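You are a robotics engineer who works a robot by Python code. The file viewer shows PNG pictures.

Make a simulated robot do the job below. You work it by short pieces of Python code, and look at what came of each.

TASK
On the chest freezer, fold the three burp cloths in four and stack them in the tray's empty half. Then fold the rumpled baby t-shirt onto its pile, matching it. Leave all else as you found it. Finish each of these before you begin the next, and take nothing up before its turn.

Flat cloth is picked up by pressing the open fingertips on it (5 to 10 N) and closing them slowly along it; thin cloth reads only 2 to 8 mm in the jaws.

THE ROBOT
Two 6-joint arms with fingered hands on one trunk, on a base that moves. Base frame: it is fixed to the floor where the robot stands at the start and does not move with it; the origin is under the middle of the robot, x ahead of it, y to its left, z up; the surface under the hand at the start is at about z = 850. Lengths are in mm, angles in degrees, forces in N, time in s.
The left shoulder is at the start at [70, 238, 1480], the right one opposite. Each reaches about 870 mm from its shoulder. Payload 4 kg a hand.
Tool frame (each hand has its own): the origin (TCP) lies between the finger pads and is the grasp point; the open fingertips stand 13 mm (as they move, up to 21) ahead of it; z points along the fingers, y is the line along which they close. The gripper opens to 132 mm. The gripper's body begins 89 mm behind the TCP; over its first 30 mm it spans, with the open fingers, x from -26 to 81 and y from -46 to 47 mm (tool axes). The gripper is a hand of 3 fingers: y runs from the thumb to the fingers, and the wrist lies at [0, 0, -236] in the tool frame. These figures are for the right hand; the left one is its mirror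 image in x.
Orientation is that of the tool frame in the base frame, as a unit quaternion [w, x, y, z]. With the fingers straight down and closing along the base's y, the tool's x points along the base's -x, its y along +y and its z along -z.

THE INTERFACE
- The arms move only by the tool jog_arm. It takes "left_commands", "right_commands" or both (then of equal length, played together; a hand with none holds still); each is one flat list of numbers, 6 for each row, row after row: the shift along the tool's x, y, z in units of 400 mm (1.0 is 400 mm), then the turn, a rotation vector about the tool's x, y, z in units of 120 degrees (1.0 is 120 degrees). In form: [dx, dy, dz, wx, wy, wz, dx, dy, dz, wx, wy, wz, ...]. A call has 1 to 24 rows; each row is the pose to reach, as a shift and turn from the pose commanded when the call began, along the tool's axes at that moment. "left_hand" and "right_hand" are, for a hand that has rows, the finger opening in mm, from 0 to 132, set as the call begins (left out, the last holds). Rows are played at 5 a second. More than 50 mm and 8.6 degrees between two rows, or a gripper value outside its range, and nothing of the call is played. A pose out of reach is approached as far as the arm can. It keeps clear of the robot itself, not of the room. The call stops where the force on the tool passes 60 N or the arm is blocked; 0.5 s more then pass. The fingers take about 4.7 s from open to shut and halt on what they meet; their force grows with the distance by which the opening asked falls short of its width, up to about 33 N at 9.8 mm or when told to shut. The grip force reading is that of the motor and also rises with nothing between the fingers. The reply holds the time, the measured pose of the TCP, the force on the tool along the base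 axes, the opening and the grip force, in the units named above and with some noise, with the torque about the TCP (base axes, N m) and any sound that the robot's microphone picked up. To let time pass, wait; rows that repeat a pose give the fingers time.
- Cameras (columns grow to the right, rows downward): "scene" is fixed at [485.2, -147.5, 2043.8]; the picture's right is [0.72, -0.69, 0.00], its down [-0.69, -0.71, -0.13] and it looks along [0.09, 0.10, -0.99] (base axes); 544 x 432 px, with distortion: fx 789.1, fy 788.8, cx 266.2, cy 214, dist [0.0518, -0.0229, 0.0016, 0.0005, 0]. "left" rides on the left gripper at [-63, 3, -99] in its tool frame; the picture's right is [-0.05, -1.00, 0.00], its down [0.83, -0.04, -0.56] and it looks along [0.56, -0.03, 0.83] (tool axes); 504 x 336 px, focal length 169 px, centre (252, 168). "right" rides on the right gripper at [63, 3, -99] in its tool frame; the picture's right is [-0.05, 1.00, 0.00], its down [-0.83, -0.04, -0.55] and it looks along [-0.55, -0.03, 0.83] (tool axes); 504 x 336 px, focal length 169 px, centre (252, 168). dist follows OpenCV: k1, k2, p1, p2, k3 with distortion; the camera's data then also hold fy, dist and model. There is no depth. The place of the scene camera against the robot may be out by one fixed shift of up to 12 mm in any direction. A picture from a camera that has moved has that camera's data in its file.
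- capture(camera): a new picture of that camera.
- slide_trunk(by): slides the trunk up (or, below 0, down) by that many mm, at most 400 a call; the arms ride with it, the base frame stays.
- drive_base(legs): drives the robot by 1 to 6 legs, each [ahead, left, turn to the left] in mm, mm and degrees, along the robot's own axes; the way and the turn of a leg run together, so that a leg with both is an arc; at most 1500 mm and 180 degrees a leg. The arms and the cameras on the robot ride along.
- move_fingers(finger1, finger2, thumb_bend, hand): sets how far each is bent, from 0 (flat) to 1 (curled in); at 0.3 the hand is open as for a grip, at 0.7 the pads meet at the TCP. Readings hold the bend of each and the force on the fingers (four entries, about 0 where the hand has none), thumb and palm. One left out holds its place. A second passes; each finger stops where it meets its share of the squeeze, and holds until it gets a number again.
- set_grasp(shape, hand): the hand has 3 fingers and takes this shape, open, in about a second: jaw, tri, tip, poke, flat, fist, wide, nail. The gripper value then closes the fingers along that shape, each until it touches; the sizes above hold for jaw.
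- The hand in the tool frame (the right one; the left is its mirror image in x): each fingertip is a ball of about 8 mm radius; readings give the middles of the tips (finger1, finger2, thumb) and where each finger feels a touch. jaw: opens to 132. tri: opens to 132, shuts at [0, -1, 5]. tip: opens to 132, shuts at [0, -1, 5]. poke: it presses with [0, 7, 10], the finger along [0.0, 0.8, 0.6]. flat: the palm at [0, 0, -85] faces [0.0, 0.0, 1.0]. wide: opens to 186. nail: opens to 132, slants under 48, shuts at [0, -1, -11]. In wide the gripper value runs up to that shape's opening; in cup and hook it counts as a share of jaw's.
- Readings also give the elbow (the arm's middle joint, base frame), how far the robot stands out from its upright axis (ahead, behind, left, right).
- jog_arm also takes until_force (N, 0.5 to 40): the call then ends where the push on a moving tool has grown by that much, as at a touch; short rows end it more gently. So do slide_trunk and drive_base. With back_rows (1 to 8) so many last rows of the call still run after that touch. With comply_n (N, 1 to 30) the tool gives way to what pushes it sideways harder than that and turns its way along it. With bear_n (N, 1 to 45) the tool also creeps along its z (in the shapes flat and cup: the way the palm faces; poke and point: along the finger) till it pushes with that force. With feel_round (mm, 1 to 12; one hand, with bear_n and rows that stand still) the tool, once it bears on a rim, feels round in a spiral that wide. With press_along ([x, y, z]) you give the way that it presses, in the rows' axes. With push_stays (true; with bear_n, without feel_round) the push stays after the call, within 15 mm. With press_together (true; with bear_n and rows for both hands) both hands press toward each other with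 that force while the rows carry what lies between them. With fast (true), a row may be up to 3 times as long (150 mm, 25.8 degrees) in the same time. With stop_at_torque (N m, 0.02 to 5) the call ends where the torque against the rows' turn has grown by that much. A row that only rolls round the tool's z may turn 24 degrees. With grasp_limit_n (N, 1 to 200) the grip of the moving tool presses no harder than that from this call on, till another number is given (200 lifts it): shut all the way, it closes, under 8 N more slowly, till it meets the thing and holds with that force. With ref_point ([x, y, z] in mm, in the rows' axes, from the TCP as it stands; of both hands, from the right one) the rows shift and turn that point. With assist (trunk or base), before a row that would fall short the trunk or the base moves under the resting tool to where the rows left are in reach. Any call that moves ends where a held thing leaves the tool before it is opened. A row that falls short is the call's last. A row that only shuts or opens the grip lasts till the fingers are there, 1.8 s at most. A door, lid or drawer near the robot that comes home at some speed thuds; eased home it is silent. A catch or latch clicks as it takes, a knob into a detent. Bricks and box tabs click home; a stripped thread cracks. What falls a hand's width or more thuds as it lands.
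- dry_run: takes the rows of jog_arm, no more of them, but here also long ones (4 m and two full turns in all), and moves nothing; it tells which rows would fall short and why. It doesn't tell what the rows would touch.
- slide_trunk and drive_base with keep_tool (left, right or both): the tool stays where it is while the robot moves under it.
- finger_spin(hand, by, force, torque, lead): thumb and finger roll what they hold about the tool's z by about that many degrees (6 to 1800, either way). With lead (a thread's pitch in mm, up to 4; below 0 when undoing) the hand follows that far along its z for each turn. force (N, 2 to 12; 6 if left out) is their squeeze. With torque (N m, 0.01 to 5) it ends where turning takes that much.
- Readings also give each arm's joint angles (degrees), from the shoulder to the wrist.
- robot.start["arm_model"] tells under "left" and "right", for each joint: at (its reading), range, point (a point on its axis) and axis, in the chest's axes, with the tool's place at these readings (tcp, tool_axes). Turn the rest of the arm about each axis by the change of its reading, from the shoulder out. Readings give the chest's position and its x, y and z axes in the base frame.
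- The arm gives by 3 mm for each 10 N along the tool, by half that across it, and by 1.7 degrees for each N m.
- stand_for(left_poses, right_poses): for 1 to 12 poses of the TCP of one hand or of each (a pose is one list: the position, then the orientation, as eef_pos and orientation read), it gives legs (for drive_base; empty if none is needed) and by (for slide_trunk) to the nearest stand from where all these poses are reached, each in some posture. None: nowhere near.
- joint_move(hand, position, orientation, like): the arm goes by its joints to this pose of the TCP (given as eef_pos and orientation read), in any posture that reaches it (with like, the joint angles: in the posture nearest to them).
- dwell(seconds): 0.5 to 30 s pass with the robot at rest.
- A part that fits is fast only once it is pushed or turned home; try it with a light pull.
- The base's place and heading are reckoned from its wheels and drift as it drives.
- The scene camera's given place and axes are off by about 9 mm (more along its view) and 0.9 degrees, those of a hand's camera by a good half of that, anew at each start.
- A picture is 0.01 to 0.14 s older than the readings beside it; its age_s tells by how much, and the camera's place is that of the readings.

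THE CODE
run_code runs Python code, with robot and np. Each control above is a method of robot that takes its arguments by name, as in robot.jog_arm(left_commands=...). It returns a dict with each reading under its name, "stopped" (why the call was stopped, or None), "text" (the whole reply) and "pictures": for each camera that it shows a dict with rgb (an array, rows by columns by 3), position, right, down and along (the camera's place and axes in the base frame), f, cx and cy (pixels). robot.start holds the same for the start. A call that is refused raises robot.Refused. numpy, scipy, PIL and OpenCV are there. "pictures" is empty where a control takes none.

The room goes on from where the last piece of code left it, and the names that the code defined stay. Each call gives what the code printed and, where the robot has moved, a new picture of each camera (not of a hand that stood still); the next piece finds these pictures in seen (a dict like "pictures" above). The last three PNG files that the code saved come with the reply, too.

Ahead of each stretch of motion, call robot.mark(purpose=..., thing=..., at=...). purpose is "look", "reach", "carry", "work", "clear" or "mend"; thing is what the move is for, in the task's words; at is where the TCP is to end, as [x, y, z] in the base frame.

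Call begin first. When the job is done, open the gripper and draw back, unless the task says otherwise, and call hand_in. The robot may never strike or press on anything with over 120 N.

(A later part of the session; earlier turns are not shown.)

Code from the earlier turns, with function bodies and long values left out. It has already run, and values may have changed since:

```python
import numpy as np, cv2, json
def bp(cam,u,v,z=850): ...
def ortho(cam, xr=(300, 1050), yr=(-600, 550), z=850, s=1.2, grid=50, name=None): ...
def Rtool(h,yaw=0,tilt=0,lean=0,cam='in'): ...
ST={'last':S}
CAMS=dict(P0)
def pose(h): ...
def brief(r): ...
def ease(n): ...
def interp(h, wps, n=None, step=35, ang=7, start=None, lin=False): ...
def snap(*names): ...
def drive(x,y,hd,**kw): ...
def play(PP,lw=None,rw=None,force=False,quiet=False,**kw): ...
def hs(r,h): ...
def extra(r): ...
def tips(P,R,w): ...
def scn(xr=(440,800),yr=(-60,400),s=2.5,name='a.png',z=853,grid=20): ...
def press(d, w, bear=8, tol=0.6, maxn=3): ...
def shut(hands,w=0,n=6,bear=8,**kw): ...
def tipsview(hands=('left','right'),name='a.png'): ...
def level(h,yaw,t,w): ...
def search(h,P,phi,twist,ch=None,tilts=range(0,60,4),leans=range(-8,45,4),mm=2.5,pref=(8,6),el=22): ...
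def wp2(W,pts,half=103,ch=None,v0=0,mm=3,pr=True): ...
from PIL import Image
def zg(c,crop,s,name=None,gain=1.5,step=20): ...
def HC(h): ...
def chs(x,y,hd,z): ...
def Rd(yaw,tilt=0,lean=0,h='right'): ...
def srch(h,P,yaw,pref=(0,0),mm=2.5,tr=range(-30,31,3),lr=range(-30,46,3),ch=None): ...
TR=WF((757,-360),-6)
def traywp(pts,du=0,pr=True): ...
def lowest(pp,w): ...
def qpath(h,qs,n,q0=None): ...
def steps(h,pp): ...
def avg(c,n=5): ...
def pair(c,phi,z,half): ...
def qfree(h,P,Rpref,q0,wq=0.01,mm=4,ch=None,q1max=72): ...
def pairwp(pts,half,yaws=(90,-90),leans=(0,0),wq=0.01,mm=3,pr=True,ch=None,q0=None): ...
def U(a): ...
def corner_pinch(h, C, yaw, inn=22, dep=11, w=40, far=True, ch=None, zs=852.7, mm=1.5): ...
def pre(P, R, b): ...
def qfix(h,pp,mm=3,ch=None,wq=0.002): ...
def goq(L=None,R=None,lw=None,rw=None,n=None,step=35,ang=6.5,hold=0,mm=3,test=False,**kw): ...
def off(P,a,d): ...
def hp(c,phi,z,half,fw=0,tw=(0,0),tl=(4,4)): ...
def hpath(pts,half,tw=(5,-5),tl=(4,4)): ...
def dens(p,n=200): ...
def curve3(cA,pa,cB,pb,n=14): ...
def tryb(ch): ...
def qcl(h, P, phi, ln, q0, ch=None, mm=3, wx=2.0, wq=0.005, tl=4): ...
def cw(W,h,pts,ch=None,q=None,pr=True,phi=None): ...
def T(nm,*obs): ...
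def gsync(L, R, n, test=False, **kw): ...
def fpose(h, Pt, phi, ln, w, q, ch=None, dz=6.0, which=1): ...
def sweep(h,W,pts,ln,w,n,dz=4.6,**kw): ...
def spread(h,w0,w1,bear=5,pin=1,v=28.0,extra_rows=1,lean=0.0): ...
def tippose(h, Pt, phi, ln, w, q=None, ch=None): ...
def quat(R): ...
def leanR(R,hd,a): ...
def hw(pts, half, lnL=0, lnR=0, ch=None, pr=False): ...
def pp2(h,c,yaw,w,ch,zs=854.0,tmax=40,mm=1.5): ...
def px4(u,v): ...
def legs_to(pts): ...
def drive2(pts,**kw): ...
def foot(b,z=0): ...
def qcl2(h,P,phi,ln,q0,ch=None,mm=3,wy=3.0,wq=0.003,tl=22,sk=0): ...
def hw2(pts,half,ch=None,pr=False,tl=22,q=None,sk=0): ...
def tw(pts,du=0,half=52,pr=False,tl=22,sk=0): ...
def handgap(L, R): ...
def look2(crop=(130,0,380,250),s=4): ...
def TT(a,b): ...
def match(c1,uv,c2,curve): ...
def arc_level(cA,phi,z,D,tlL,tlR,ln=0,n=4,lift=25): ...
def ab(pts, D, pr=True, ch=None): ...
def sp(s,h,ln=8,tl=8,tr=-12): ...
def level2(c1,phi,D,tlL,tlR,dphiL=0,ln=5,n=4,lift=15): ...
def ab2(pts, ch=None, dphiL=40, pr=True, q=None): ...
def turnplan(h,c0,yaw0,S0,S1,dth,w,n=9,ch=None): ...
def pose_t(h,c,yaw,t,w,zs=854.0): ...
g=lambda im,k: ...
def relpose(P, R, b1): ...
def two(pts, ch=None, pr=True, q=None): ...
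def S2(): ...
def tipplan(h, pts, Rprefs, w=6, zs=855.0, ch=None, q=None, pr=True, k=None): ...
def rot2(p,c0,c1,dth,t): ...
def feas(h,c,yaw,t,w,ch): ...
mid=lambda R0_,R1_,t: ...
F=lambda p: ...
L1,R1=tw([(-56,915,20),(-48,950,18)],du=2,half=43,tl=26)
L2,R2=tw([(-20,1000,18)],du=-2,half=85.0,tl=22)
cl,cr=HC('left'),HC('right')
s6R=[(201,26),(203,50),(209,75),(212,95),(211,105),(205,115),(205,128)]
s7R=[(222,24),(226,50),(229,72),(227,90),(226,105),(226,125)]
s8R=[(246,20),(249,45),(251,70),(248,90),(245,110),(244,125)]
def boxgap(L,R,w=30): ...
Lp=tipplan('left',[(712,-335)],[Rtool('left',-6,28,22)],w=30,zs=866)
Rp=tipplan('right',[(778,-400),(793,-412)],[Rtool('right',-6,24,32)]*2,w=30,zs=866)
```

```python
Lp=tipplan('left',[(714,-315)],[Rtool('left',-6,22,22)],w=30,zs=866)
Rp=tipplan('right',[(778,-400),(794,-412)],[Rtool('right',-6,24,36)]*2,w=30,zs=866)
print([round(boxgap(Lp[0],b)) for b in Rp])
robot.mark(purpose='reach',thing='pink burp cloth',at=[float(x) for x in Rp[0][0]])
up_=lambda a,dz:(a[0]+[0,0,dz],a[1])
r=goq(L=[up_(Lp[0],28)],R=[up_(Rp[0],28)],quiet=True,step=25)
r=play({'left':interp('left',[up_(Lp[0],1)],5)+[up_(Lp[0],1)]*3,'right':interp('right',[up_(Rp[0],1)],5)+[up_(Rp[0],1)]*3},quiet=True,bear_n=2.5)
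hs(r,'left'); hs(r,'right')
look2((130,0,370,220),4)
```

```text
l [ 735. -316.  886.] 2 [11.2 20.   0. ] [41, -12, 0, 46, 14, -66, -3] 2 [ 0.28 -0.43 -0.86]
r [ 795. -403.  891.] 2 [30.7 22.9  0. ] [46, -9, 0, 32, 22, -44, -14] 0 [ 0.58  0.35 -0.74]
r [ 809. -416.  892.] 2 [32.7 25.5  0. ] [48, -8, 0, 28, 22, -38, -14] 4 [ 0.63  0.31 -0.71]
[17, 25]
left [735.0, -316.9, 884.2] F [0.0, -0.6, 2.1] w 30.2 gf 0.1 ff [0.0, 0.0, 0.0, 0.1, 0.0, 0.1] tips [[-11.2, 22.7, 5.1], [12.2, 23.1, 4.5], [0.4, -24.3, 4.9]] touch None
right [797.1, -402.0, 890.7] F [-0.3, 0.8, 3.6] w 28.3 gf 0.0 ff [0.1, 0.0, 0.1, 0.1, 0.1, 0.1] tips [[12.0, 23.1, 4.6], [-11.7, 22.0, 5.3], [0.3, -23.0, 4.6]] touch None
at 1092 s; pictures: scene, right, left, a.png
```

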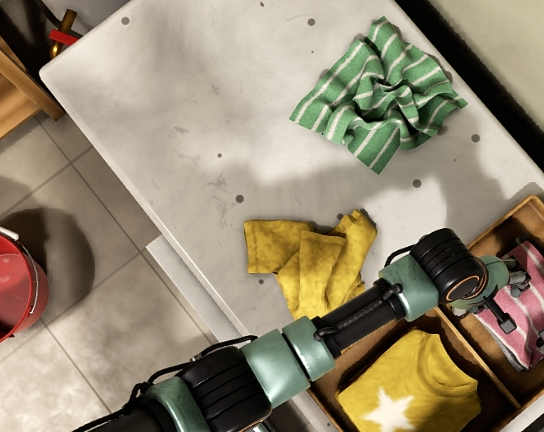

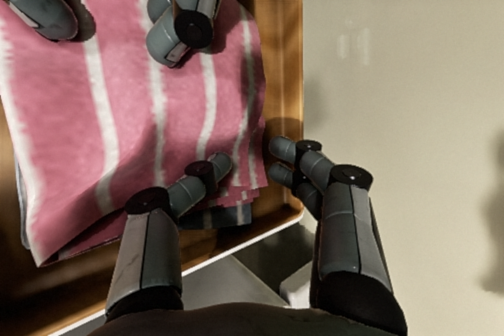

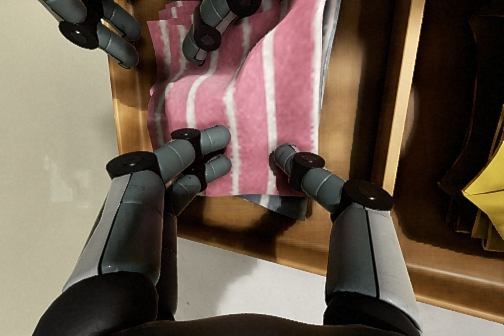

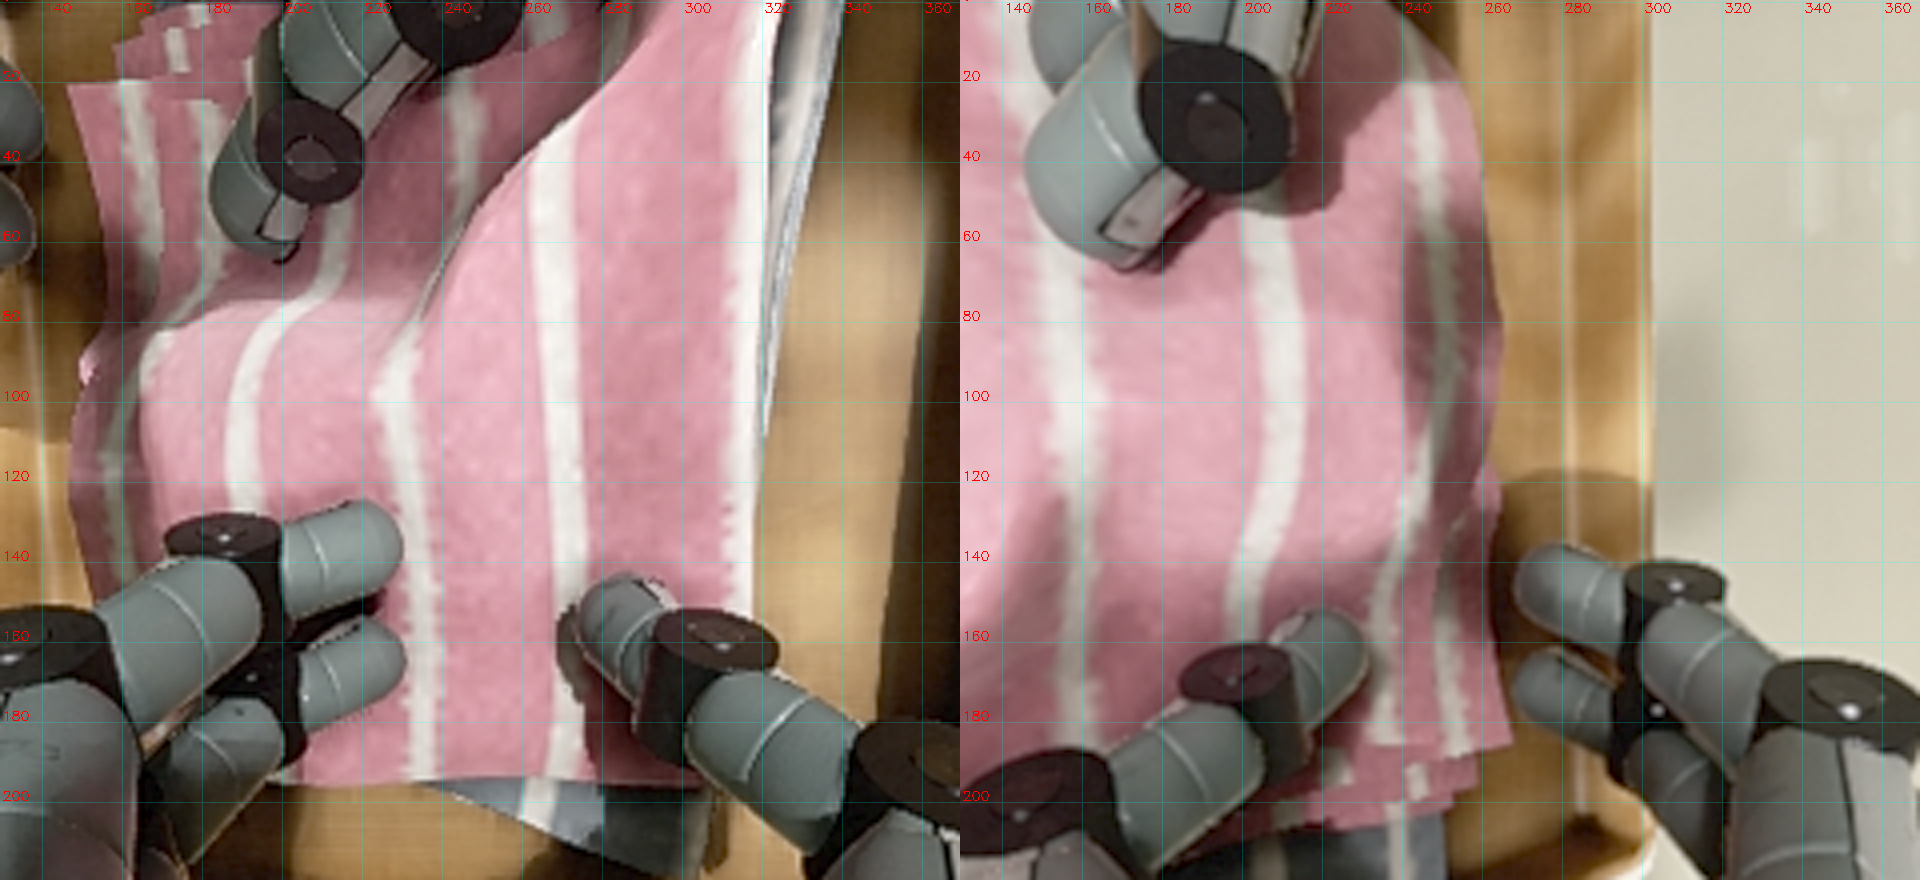

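```python
robot.mark(purpose='work',thing='pink burp cloth',at=[808.,-418.,892.])
PL,RL=pose('left'); PR,RR=pose('right')
Rp2=[(PR+np.array([12,-15,0])*t,mid(RR,Rp[1][1],t)) for t in ease(6)]
r=play({'left':[(PL,RL)]*6,'right':Rp2},quiet=True,force=True,bear_n=2.5)
hs(r,'left'); hs(r,'right')
robot.mark(purpose='clear',thing='pink burp cloth',at=[740.,-360.,1010.])
PL,RL=pose('left'); PR,RR=pose('right')
L2,R2=tw([(-25,1010,16)],du=-2,half=90.0,tl=22)
r=gsync([(PL+[-2,2,35],RL)]+L2,[(PR+[-4,-2,35],RR)]+R2,10)
look2((130,0,370,180),4); Image.open('a.png').save('b.png')
Image.fromarray(np.hstack([g(ortho(HC(h),xr=(640,880),yr=(-490,-240),s=3.6,grid=20,z=876),1.3) for h in('left','right')])).save('a.png')
```

```text
left [735.3, -317.5, 883.9] F [0.7, -0.8, 2.3] w 30.6 gf 0.1 ff [0.0, 0.1, 0.1, 0.0, 0.1, 0.0] tips [[-11.2, 22.7, 5.1], [12.2, 23.1, 4.5], [0.4, -24.3, 4.9]] touch None
right [807.8, -415.1, 892.8] F [-2.2, 2.6, 4.4] w 29.6 gf 0.0 ff [0.0, 0.0, 0.0, 0.1, 0.0, 0.0] tips [[12.0, 23.1, 4.6], [-11.7, 22.0, 5.3], [-0.2, -24.1, 3.9]] touch None
dist [123, 123, 124, 126, 129, 135, 144, 156, 169, 180] (np.float64(16.8), np.float64(0.8)) (np.float64(19.6), np.float64(3.7)) low 879 886
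NOTE ["left joints allow a turn about the tool's z of: [170.0, -160.0]", "right joints allow a turn about the tool's z of: [160.0, -170.0]"]
t 1096.3 stopped None
  left [741.0, -269.8, 1009.4] F [0.3, 0.1, 0.3] w 29.6 gf 0.1 q [44.6, -8.4, 0.0, 64.3, 15.1, -91.5, 3.6]
  right [721.2, -450.5, 1007.4] F [0.2, 0.5, -1.0] w 30.0 gf 0.1 q [43.1, -5.7, 0.0, 67.4, 16.2, -92.9, 4.2]
at 1096 s; pictures: scene, right, left, b.png, a.png
```

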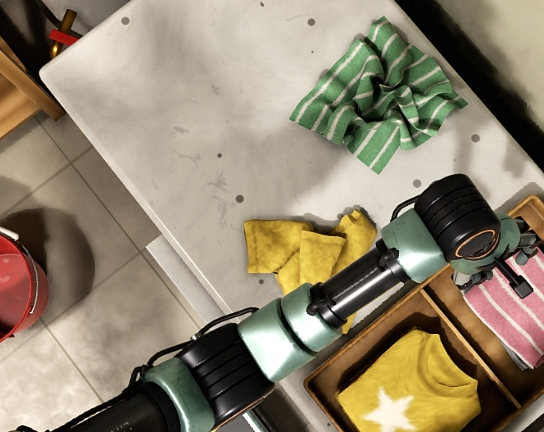

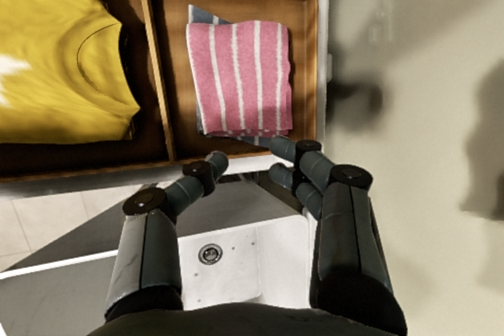

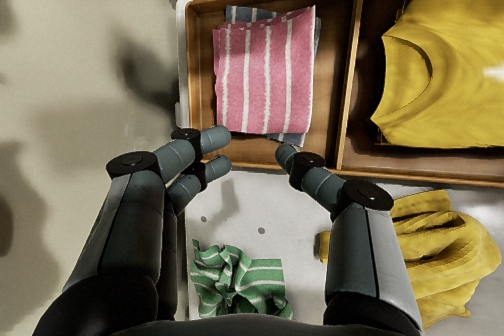

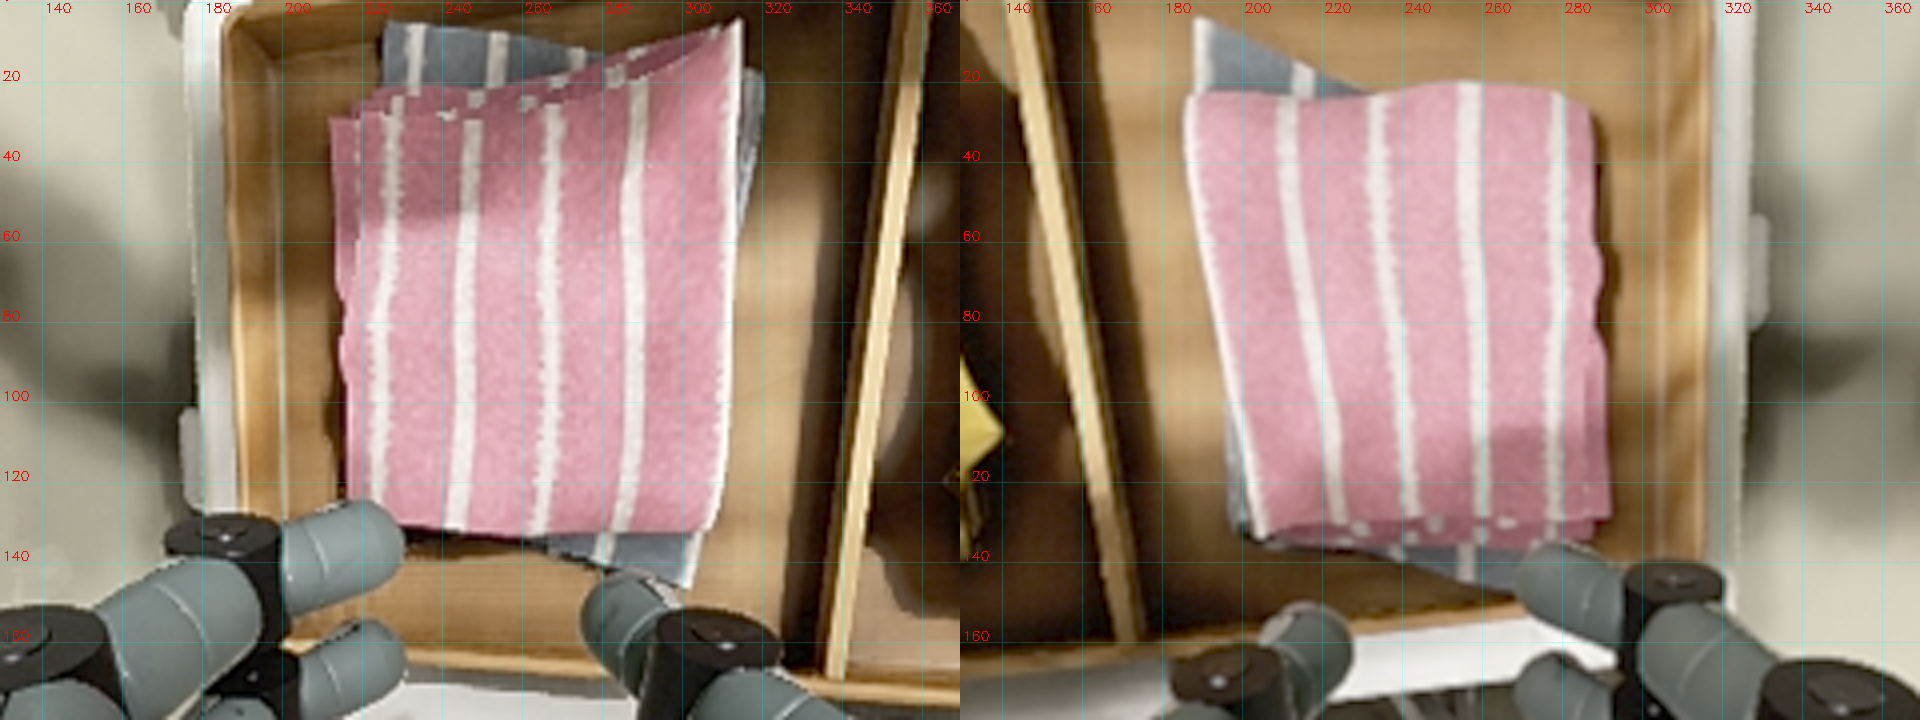

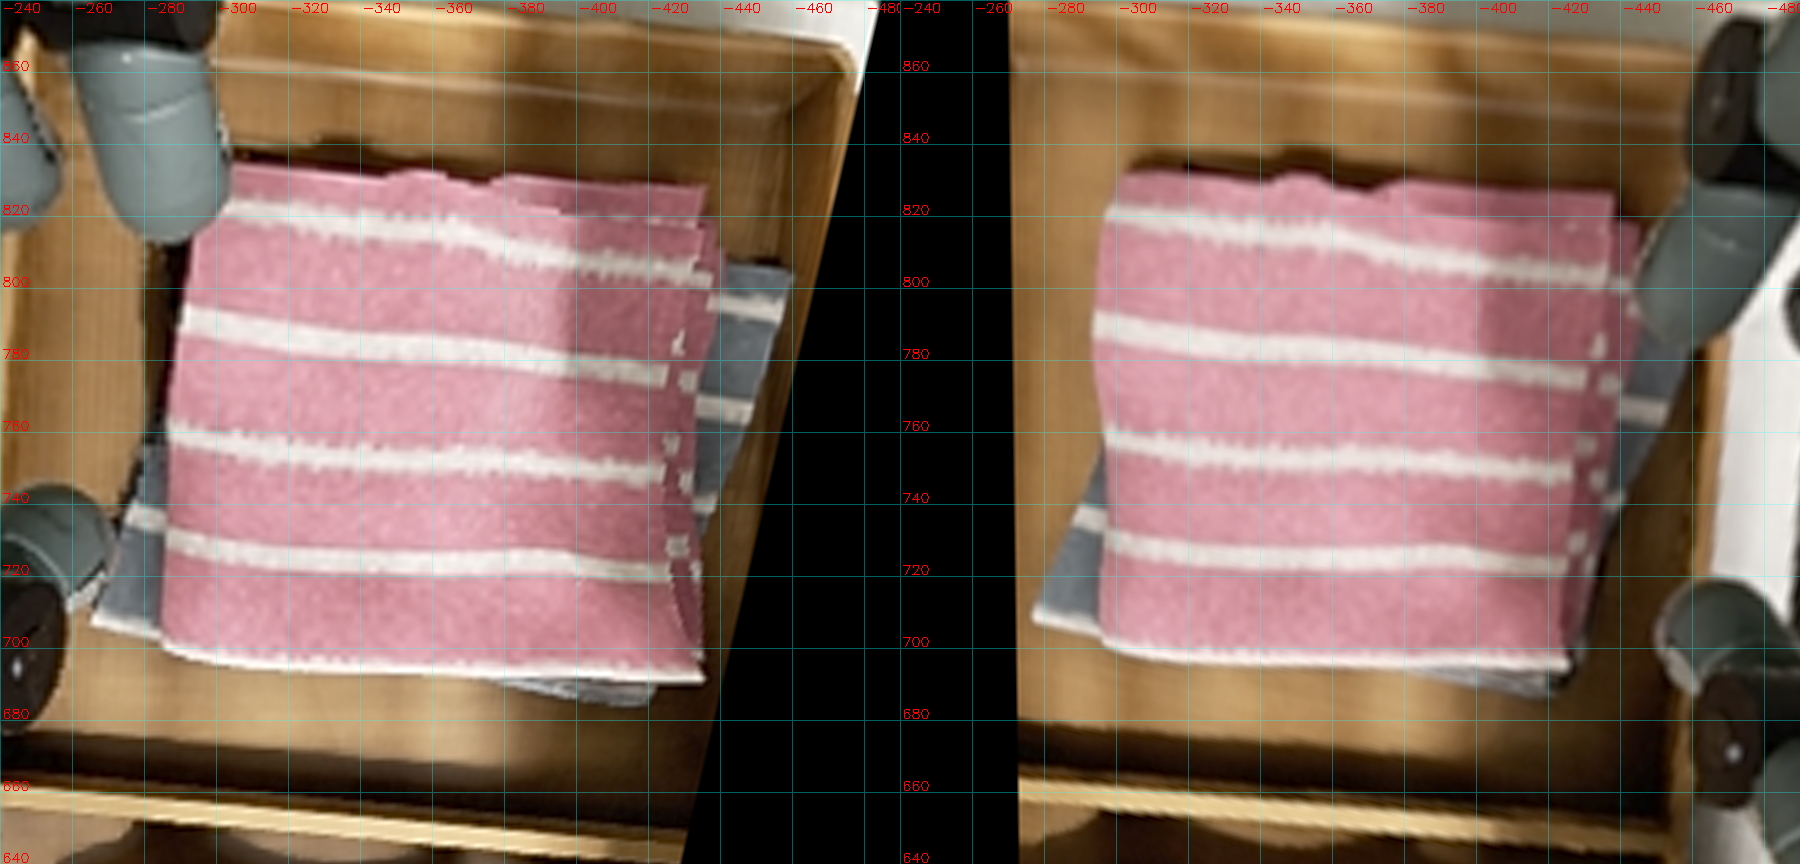

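```python
robot.mark(purpose='reach',thing='green burp cloth',at=[815.,75.,870.])
r=drive2([(60,-170,6),(106,-56,0)])
avg('left',5); avg('right',5); avg('scene',5)
Image.fromarray(np.hstack([g(ortho(HC(h),xr=(660,960),yr=(-150,150),s=3.1,grid=20,z=854),1.4) for h in('left','right')])).save('a.png')
```

```text
t 1099.0 stopped None
  left [793.4, 17.7, 1009.3] F [-0.3, 0.3, 0.1] w 29.6 gf 0.0 q [44.6, -8.4, 0.0, 64.4, 15.1, -91.5, 3.6]
  right [790.6, -163.8, 1007.2] F [-0.4, 0.4, -0.5] w 30.0 gf 0.0 q [43.1, -5.6, 0.0, 67.3, 16.4, -92.8, 4.2]
[110.2, -59.1, 0.2] [113.3, -60.2, 1350.7] []
at 1099 s; pictures: scene, right, left, a.png
```

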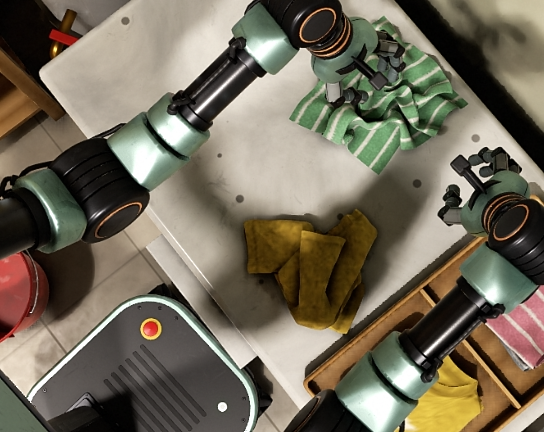

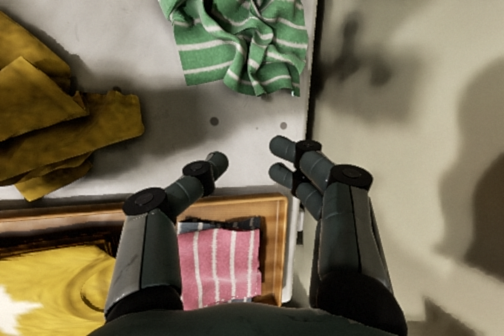

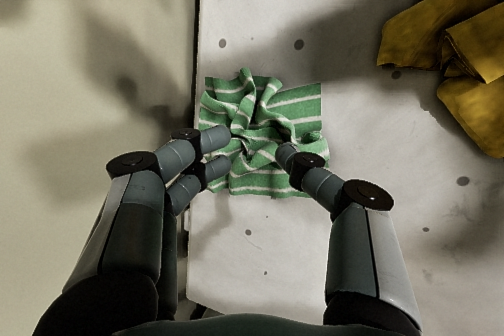

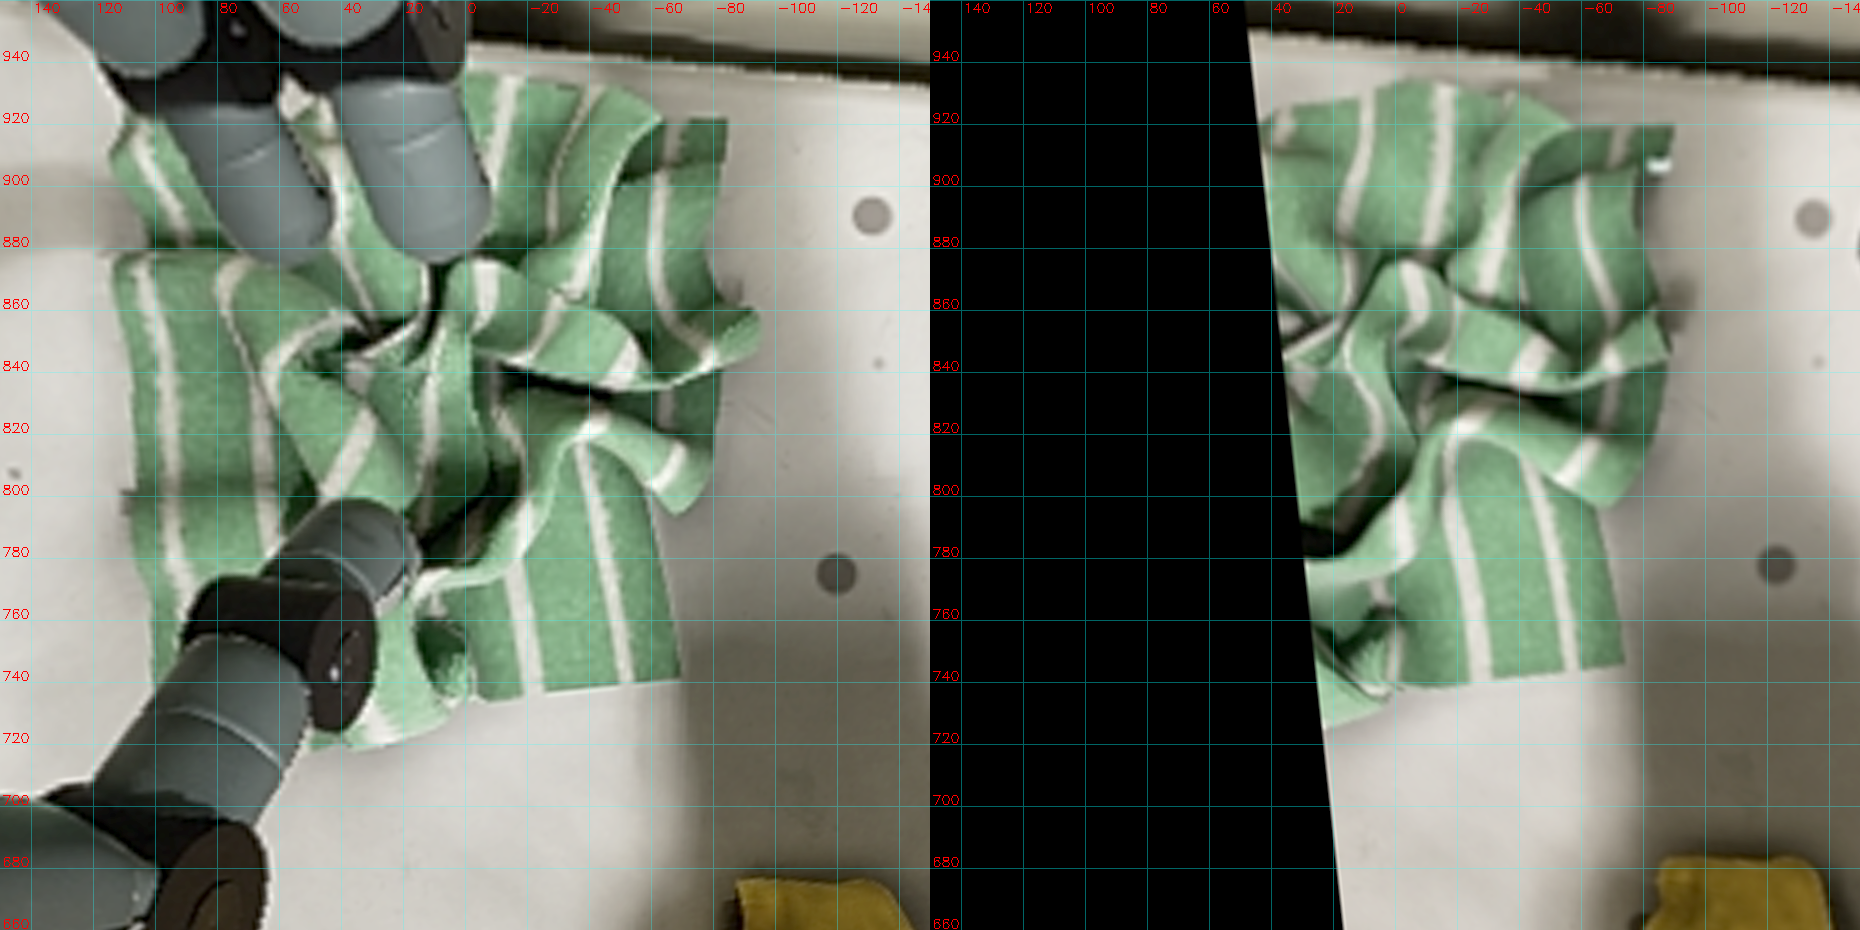

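```python
Lp=tipplan('left',[(825,84)],[Rtool('left',0,6,26)],w=30,zs=853.5)
Rh=(np.array([750,-150,960.]),Rtool('right',0,15,10))
r=goq(L=[up_(Lp[0],45),up_(Lp[0],14)],R=[Rh],quiet=True,step=30)
r=play({'left':interp('left',[Lp[0]],3)+[Lp[0]]*3},quiet=True,bear_n=5,push_stays=True)
hs(r,'left')
robot.mark(purpose='work',thing='green burp cloth',at=[735.,345.,875.])
r=drive(106,-58,22)
hs(r,'left'); print(extra(r))
avg('left',4); avg('right',4); avg('scene',4)
Image.fromarray(np.hstack([ortho(S2(),xr=(600,950),yr=(20,400),s=2.5,grid=20,z=854),g(ortho(HC('right'),xr=(600,950),yr=(20,400),s=2.5,grid=20,z=854),1.4)])).save('a.png')
```

```text
l [844.  84. 875.] 2 [18.5 20.7  0. ] [48, -7, 0, 34, 0, -56, 2] 0 [ 0.44 -0.1  -0.89]
left [847.0, 84.5, 874.4] F [0.6, 0.1, 4.6] w 29.6 gf 0.0 ff [0.0, 0.0, 0.0, 0.0, 0.0, 0.1] tips [[-11.2, 22.7, 5.1], [12.2, 23.1, 4.5], [0.3, -21.9, 4.2]] touch None
t 1104.7 stopped None
  left [739.1, 347.5, 875.6] F [-0.3, 1.2, 5.7] w 30.4 gf 0.0 q [47.5, -6.6, 0.0, 34.9, 0.0, -55.8, 2.2]
  right [734.2, 92.3, 960.4] F [0.0, 0.6, -0.5] w 30.0 gf 0.1 q [38.6, -10.6, 0.0, 68.2, 5.6, -95.9, 5.8]
[102.4, -63.3, 22.1] [108.3, -58.3, 1350.7]
left [739.1, 347.5, 875.6] F [-0.3, 1.2, 5.7] w 30.4 gf 0.0 ff [0.1, 0.1, 0.0, 0.0, 0.0, 0.0] tips [[-11.2, 22.7, 5.1], [12.2, 23.1, 4.5], [-0.3, -24.1, 3.6]] touch None
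[]
at 1105 s; pictures: scene, right, left, a.png
```

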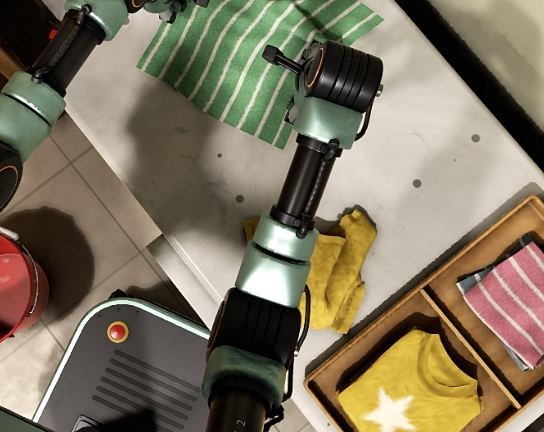

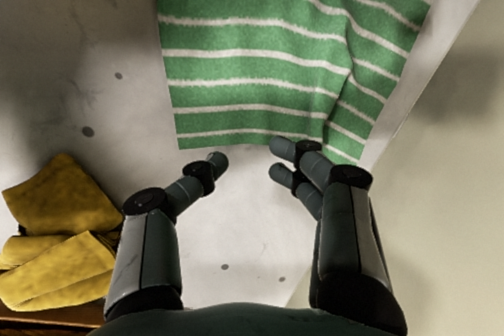

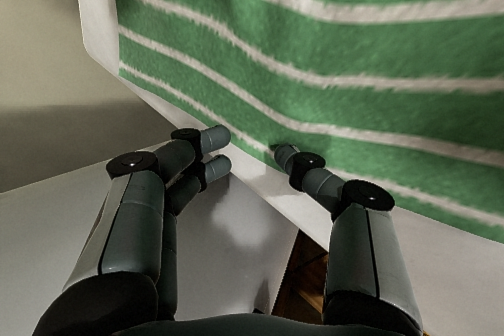

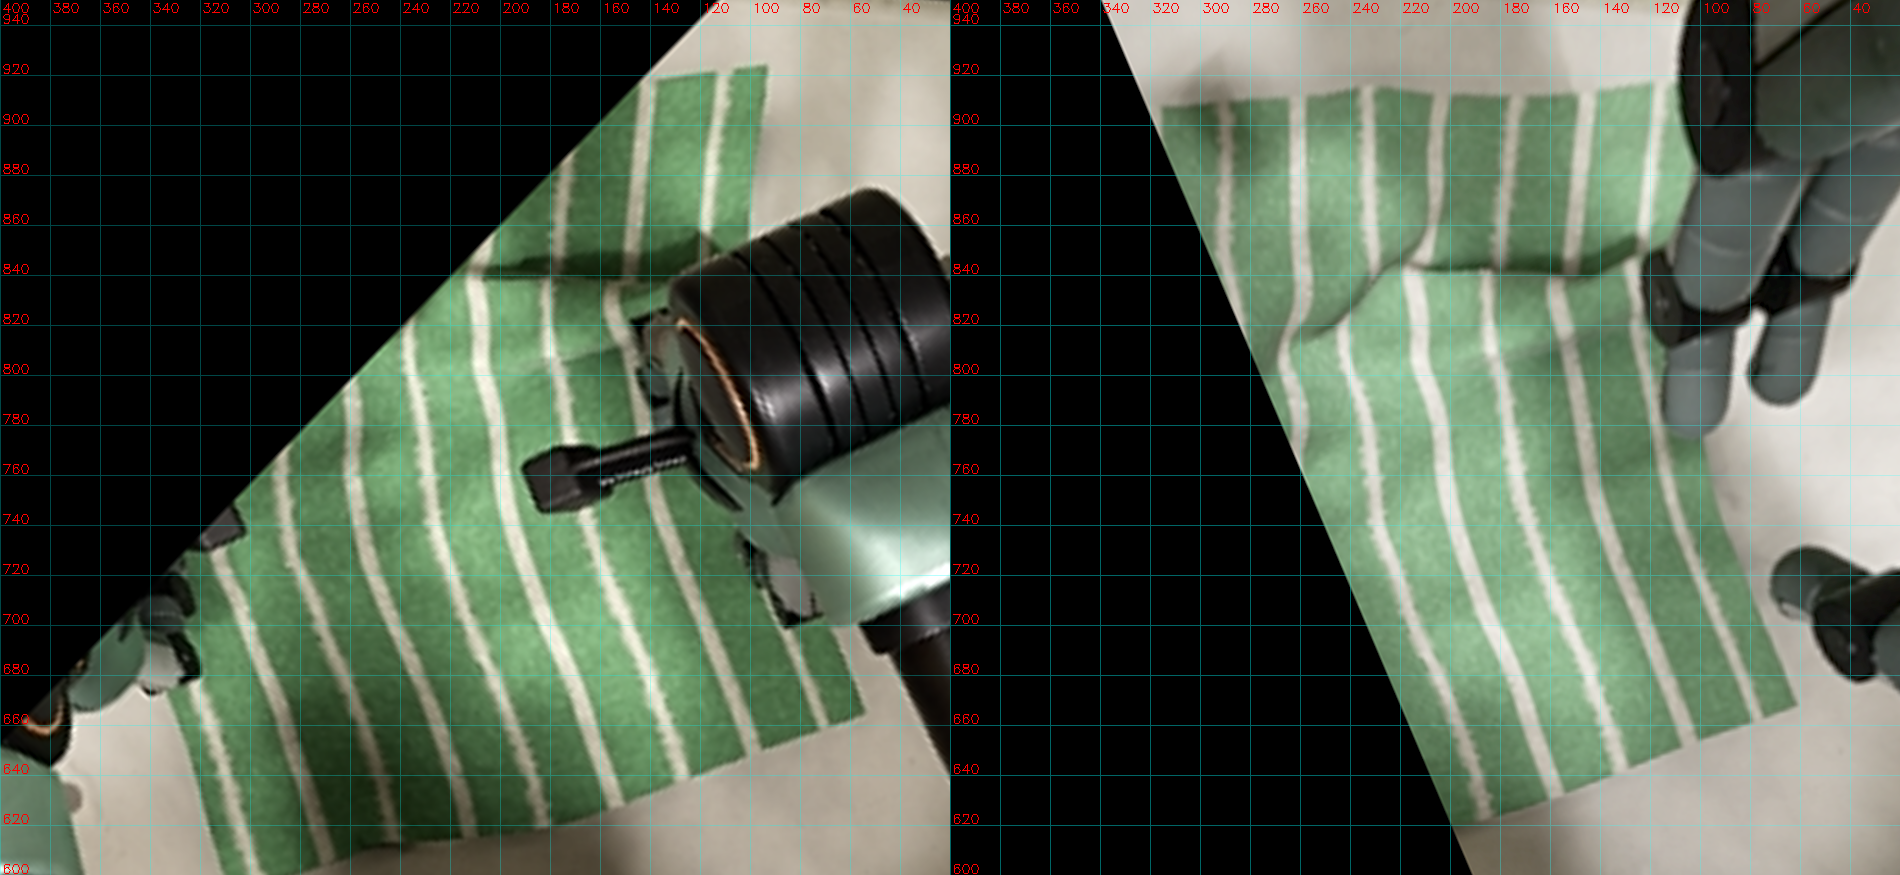

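```python
print('far-left',bp(HC('left'),119,75,853).round())
tt=np.r_[0,ease(9)]
Lp=tipplan('left',[np.array([622,296.])+np.array([-108,-8])*t for t in tt],[Rtool('left',20,4,14)]*10,w=30,zs=853.5,pr=False)
Rp=tipplan('right',[np.array([681,85.])+np.array([-108,-8])*t for t in tt],[Rtool('right',20,14+8*t,14) for t in tt],w=30,zs=853.5,pr=False)
print([tips(p,r_,30)[:,2].argmin() for p,r_ in Lp],[tips(p,r_,30)[:,2].argmin() for p,r_ in Rp])
PL,RL=pose('left')
robot.mark(purpose='reach',thing='green burp cloth',at=[float(x) for x in Lp[0][0]])
r=goq(L=[(PL+[0,0,28],RL),up_(Lp[0],36),up_(Lp[0],12)],R=[up_(Rp[0],40),up_(Rp[0],12)],quiet=True,step=22)
r=play({'left':interp('left',[Lp[0]],3)+[Lp[0]]*2,'right':interp('right',[Rp[0]],3)+[Rp[0]]*2},quiet=True,bear_n=4.5)
robot.mark(purpose='work',thing='green burp cloth',at=[float(x) for x in Lp[-1][0]])
r=play({'left':Lp[1:],'right':Rp[1:]},bear_n=4.5)
hs(r,'left'); hs(r,'right')
avg('scene',4); ortho(S2(),xr=(460,900),yr=(0,400),s=2.3,grid=20,z=854,name='a.png');
```

```text
far-left [916. 370. 853.]
[np.int64(2), np.int64(2), np.int64(2), np.int64(2), np.int64(2), np.int64(2), np.int64(2), np.int64(2), np.int64(2), np.int64(2)] [np.int64(2), np.int64(2), np.int64(2), np.int64(2), np.int64(1), np.int64(2), np.int64(2), np.int64(2), np.int64(2), np.int64(2)]
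left n 9 worst margin (3.9, 8, array([ 12.,  -6.,   0.,  92.,   3., -92.,  -2.]))
right n 9 worst margin (0.3, 3, array([ 15.,  -9.,   0.,  84.,  19., -91.,   1.]))
Traceback (most recent call last):
  File "code441", line 11, in <module>
    r=play({'left':Lp[1:],'right':Rp[1:]},bear_n=4.5)
  File "code13", line 9, in play
    raise Exception(d['text'])
Exception: right hand would fall short: row 4 (row 4: the arm would meet the robot's body; short by 10.0 mm and 1.0 degrees; another posture of the arm reaches the last pose; with assist the robot looks for a place from which the rows are in reach)
left fingertips at the last pose, as now bent (base frame): [[561.0, 293.0, 870.0], [554.0, 315.0, 866.0], [515.0, 289.0, 858.0]]
right fingertips at the last pose, as now bent (base frame): [[612.0, 102.0, 874.0], [621.0, 85.0, 859.0], [575.0, 77.0, 857.0]]
at 1108 s; pictures: scene, right, left
```

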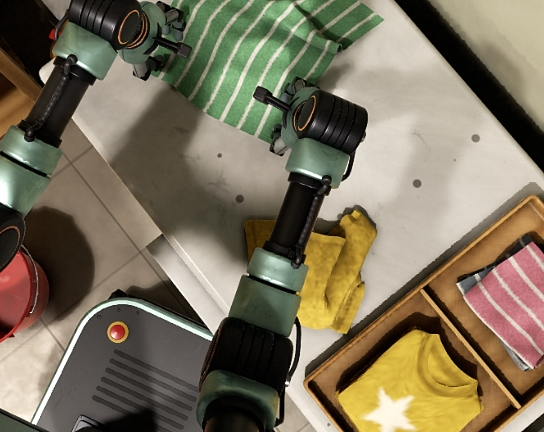

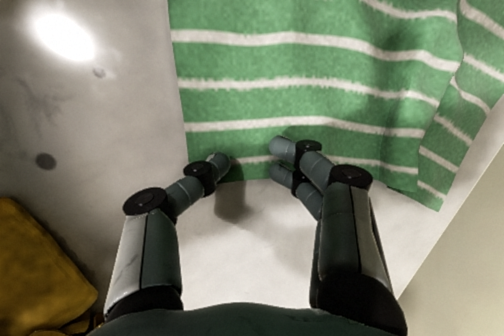

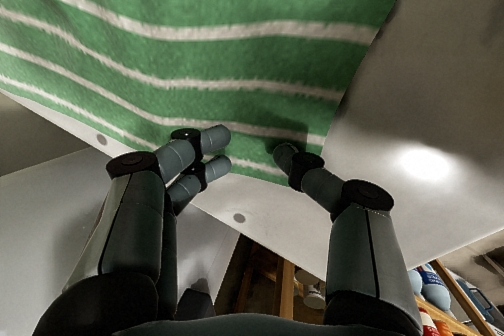

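```python
import inspect
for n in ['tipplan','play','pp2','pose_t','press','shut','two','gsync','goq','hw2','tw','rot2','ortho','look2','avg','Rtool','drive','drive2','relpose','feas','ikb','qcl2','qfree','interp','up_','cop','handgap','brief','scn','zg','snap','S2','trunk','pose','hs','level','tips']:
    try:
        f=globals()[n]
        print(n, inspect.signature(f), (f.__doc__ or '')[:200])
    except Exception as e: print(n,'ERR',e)
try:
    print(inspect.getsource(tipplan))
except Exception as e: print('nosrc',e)
print(brief(ST['last']))
```

```text
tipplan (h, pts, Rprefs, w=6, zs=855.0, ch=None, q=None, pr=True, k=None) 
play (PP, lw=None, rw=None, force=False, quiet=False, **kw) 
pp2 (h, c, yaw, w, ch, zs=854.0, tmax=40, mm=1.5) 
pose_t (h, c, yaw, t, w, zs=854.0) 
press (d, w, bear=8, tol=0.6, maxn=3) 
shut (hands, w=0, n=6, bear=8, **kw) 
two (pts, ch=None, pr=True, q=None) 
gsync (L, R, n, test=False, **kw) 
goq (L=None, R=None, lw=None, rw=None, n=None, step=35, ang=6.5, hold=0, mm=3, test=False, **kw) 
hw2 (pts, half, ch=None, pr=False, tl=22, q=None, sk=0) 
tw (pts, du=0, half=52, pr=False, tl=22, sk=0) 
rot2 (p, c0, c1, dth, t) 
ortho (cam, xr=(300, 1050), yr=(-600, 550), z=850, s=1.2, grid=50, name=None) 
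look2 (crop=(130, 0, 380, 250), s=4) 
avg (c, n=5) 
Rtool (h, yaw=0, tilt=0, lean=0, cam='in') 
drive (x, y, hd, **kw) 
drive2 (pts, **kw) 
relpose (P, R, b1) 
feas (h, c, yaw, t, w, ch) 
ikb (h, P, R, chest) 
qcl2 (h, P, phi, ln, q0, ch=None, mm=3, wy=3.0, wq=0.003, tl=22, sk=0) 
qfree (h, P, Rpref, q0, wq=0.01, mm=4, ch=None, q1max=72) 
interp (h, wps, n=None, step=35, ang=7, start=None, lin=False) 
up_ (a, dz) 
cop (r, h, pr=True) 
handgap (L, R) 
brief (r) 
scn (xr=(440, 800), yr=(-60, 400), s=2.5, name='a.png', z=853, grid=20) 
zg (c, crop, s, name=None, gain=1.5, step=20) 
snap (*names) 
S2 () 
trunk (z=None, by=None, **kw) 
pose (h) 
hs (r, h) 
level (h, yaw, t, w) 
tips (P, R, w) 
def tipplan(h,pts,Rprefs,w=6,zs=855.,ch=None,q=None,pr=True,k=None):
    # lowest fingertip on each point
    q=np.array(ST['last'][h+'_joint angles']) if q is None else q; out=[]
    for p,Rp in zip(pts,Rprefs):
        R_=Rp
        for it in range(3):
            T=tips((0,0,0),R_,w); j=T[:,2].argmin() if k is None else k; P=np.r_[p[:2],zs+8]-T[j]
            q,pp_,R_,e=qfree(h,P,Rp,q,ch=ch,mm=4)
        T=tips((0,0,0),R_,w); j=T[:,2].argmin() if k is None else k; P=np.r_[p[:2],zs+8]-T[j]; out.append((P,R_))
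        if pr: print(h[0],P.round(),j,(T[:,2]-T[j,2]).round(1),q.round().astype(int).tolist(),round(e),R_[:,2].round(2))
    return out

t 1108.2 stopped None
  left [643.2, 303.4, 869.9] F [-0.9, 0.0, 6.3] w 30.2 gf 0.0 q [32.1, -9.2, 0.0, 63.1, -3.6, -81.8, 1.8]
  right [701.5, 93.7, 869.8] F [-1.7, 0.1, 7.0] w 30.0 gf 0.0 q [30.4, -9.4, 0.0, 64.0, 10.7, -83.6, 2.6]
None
at 1108 s; pictures: none, as the robot has not moved
```

```python
snap('scene')
scn(xr=(420,1000),yr=(-520,440),s=1.3,name='a.png',grid=50)
```

```text
at 1108 s; pictures: a.png
```

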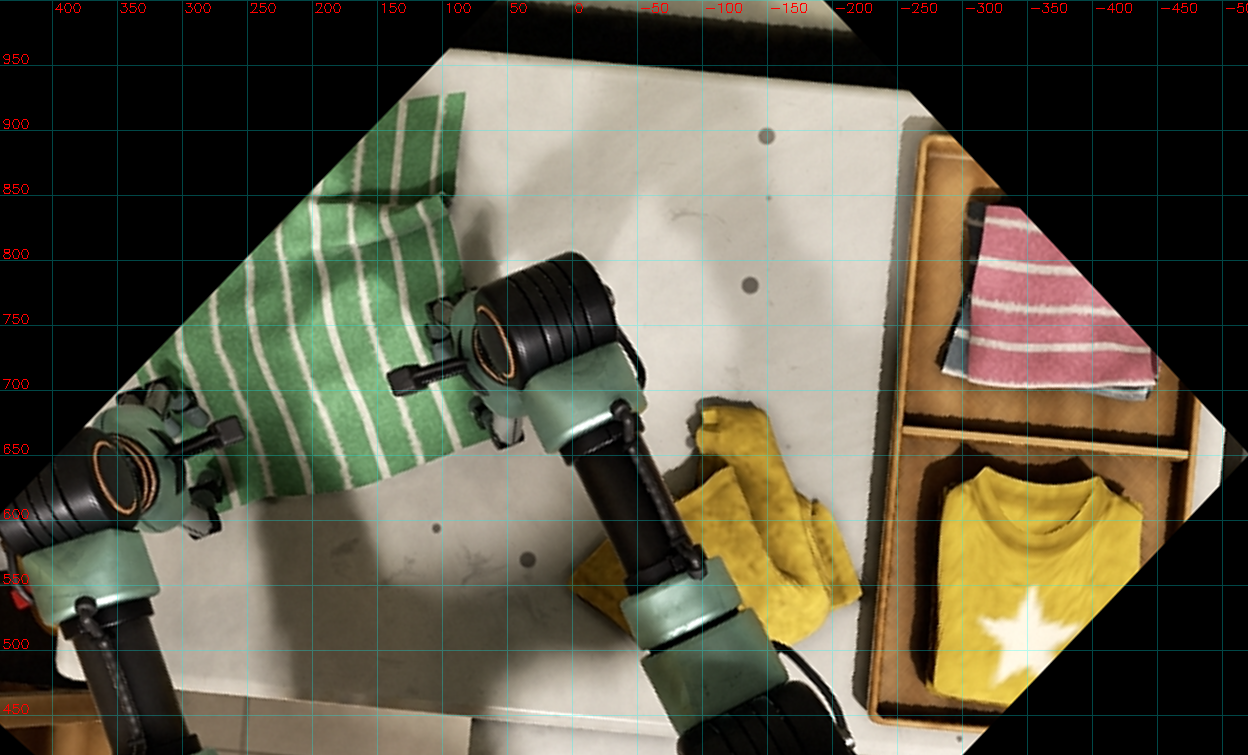

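```python
avg('left',3);avg('right',3)
Image.fromarray(np.hstack([cv2.resize(g(CAMS[h]['rgb'],0.7),None,fx=2,fy=2,interpolation=cv2.INTER_CUBIC) for h in ('left','right')])).save('a.png')
```

```text
at 1108 s; pictures: none, as the robot has not moved
```

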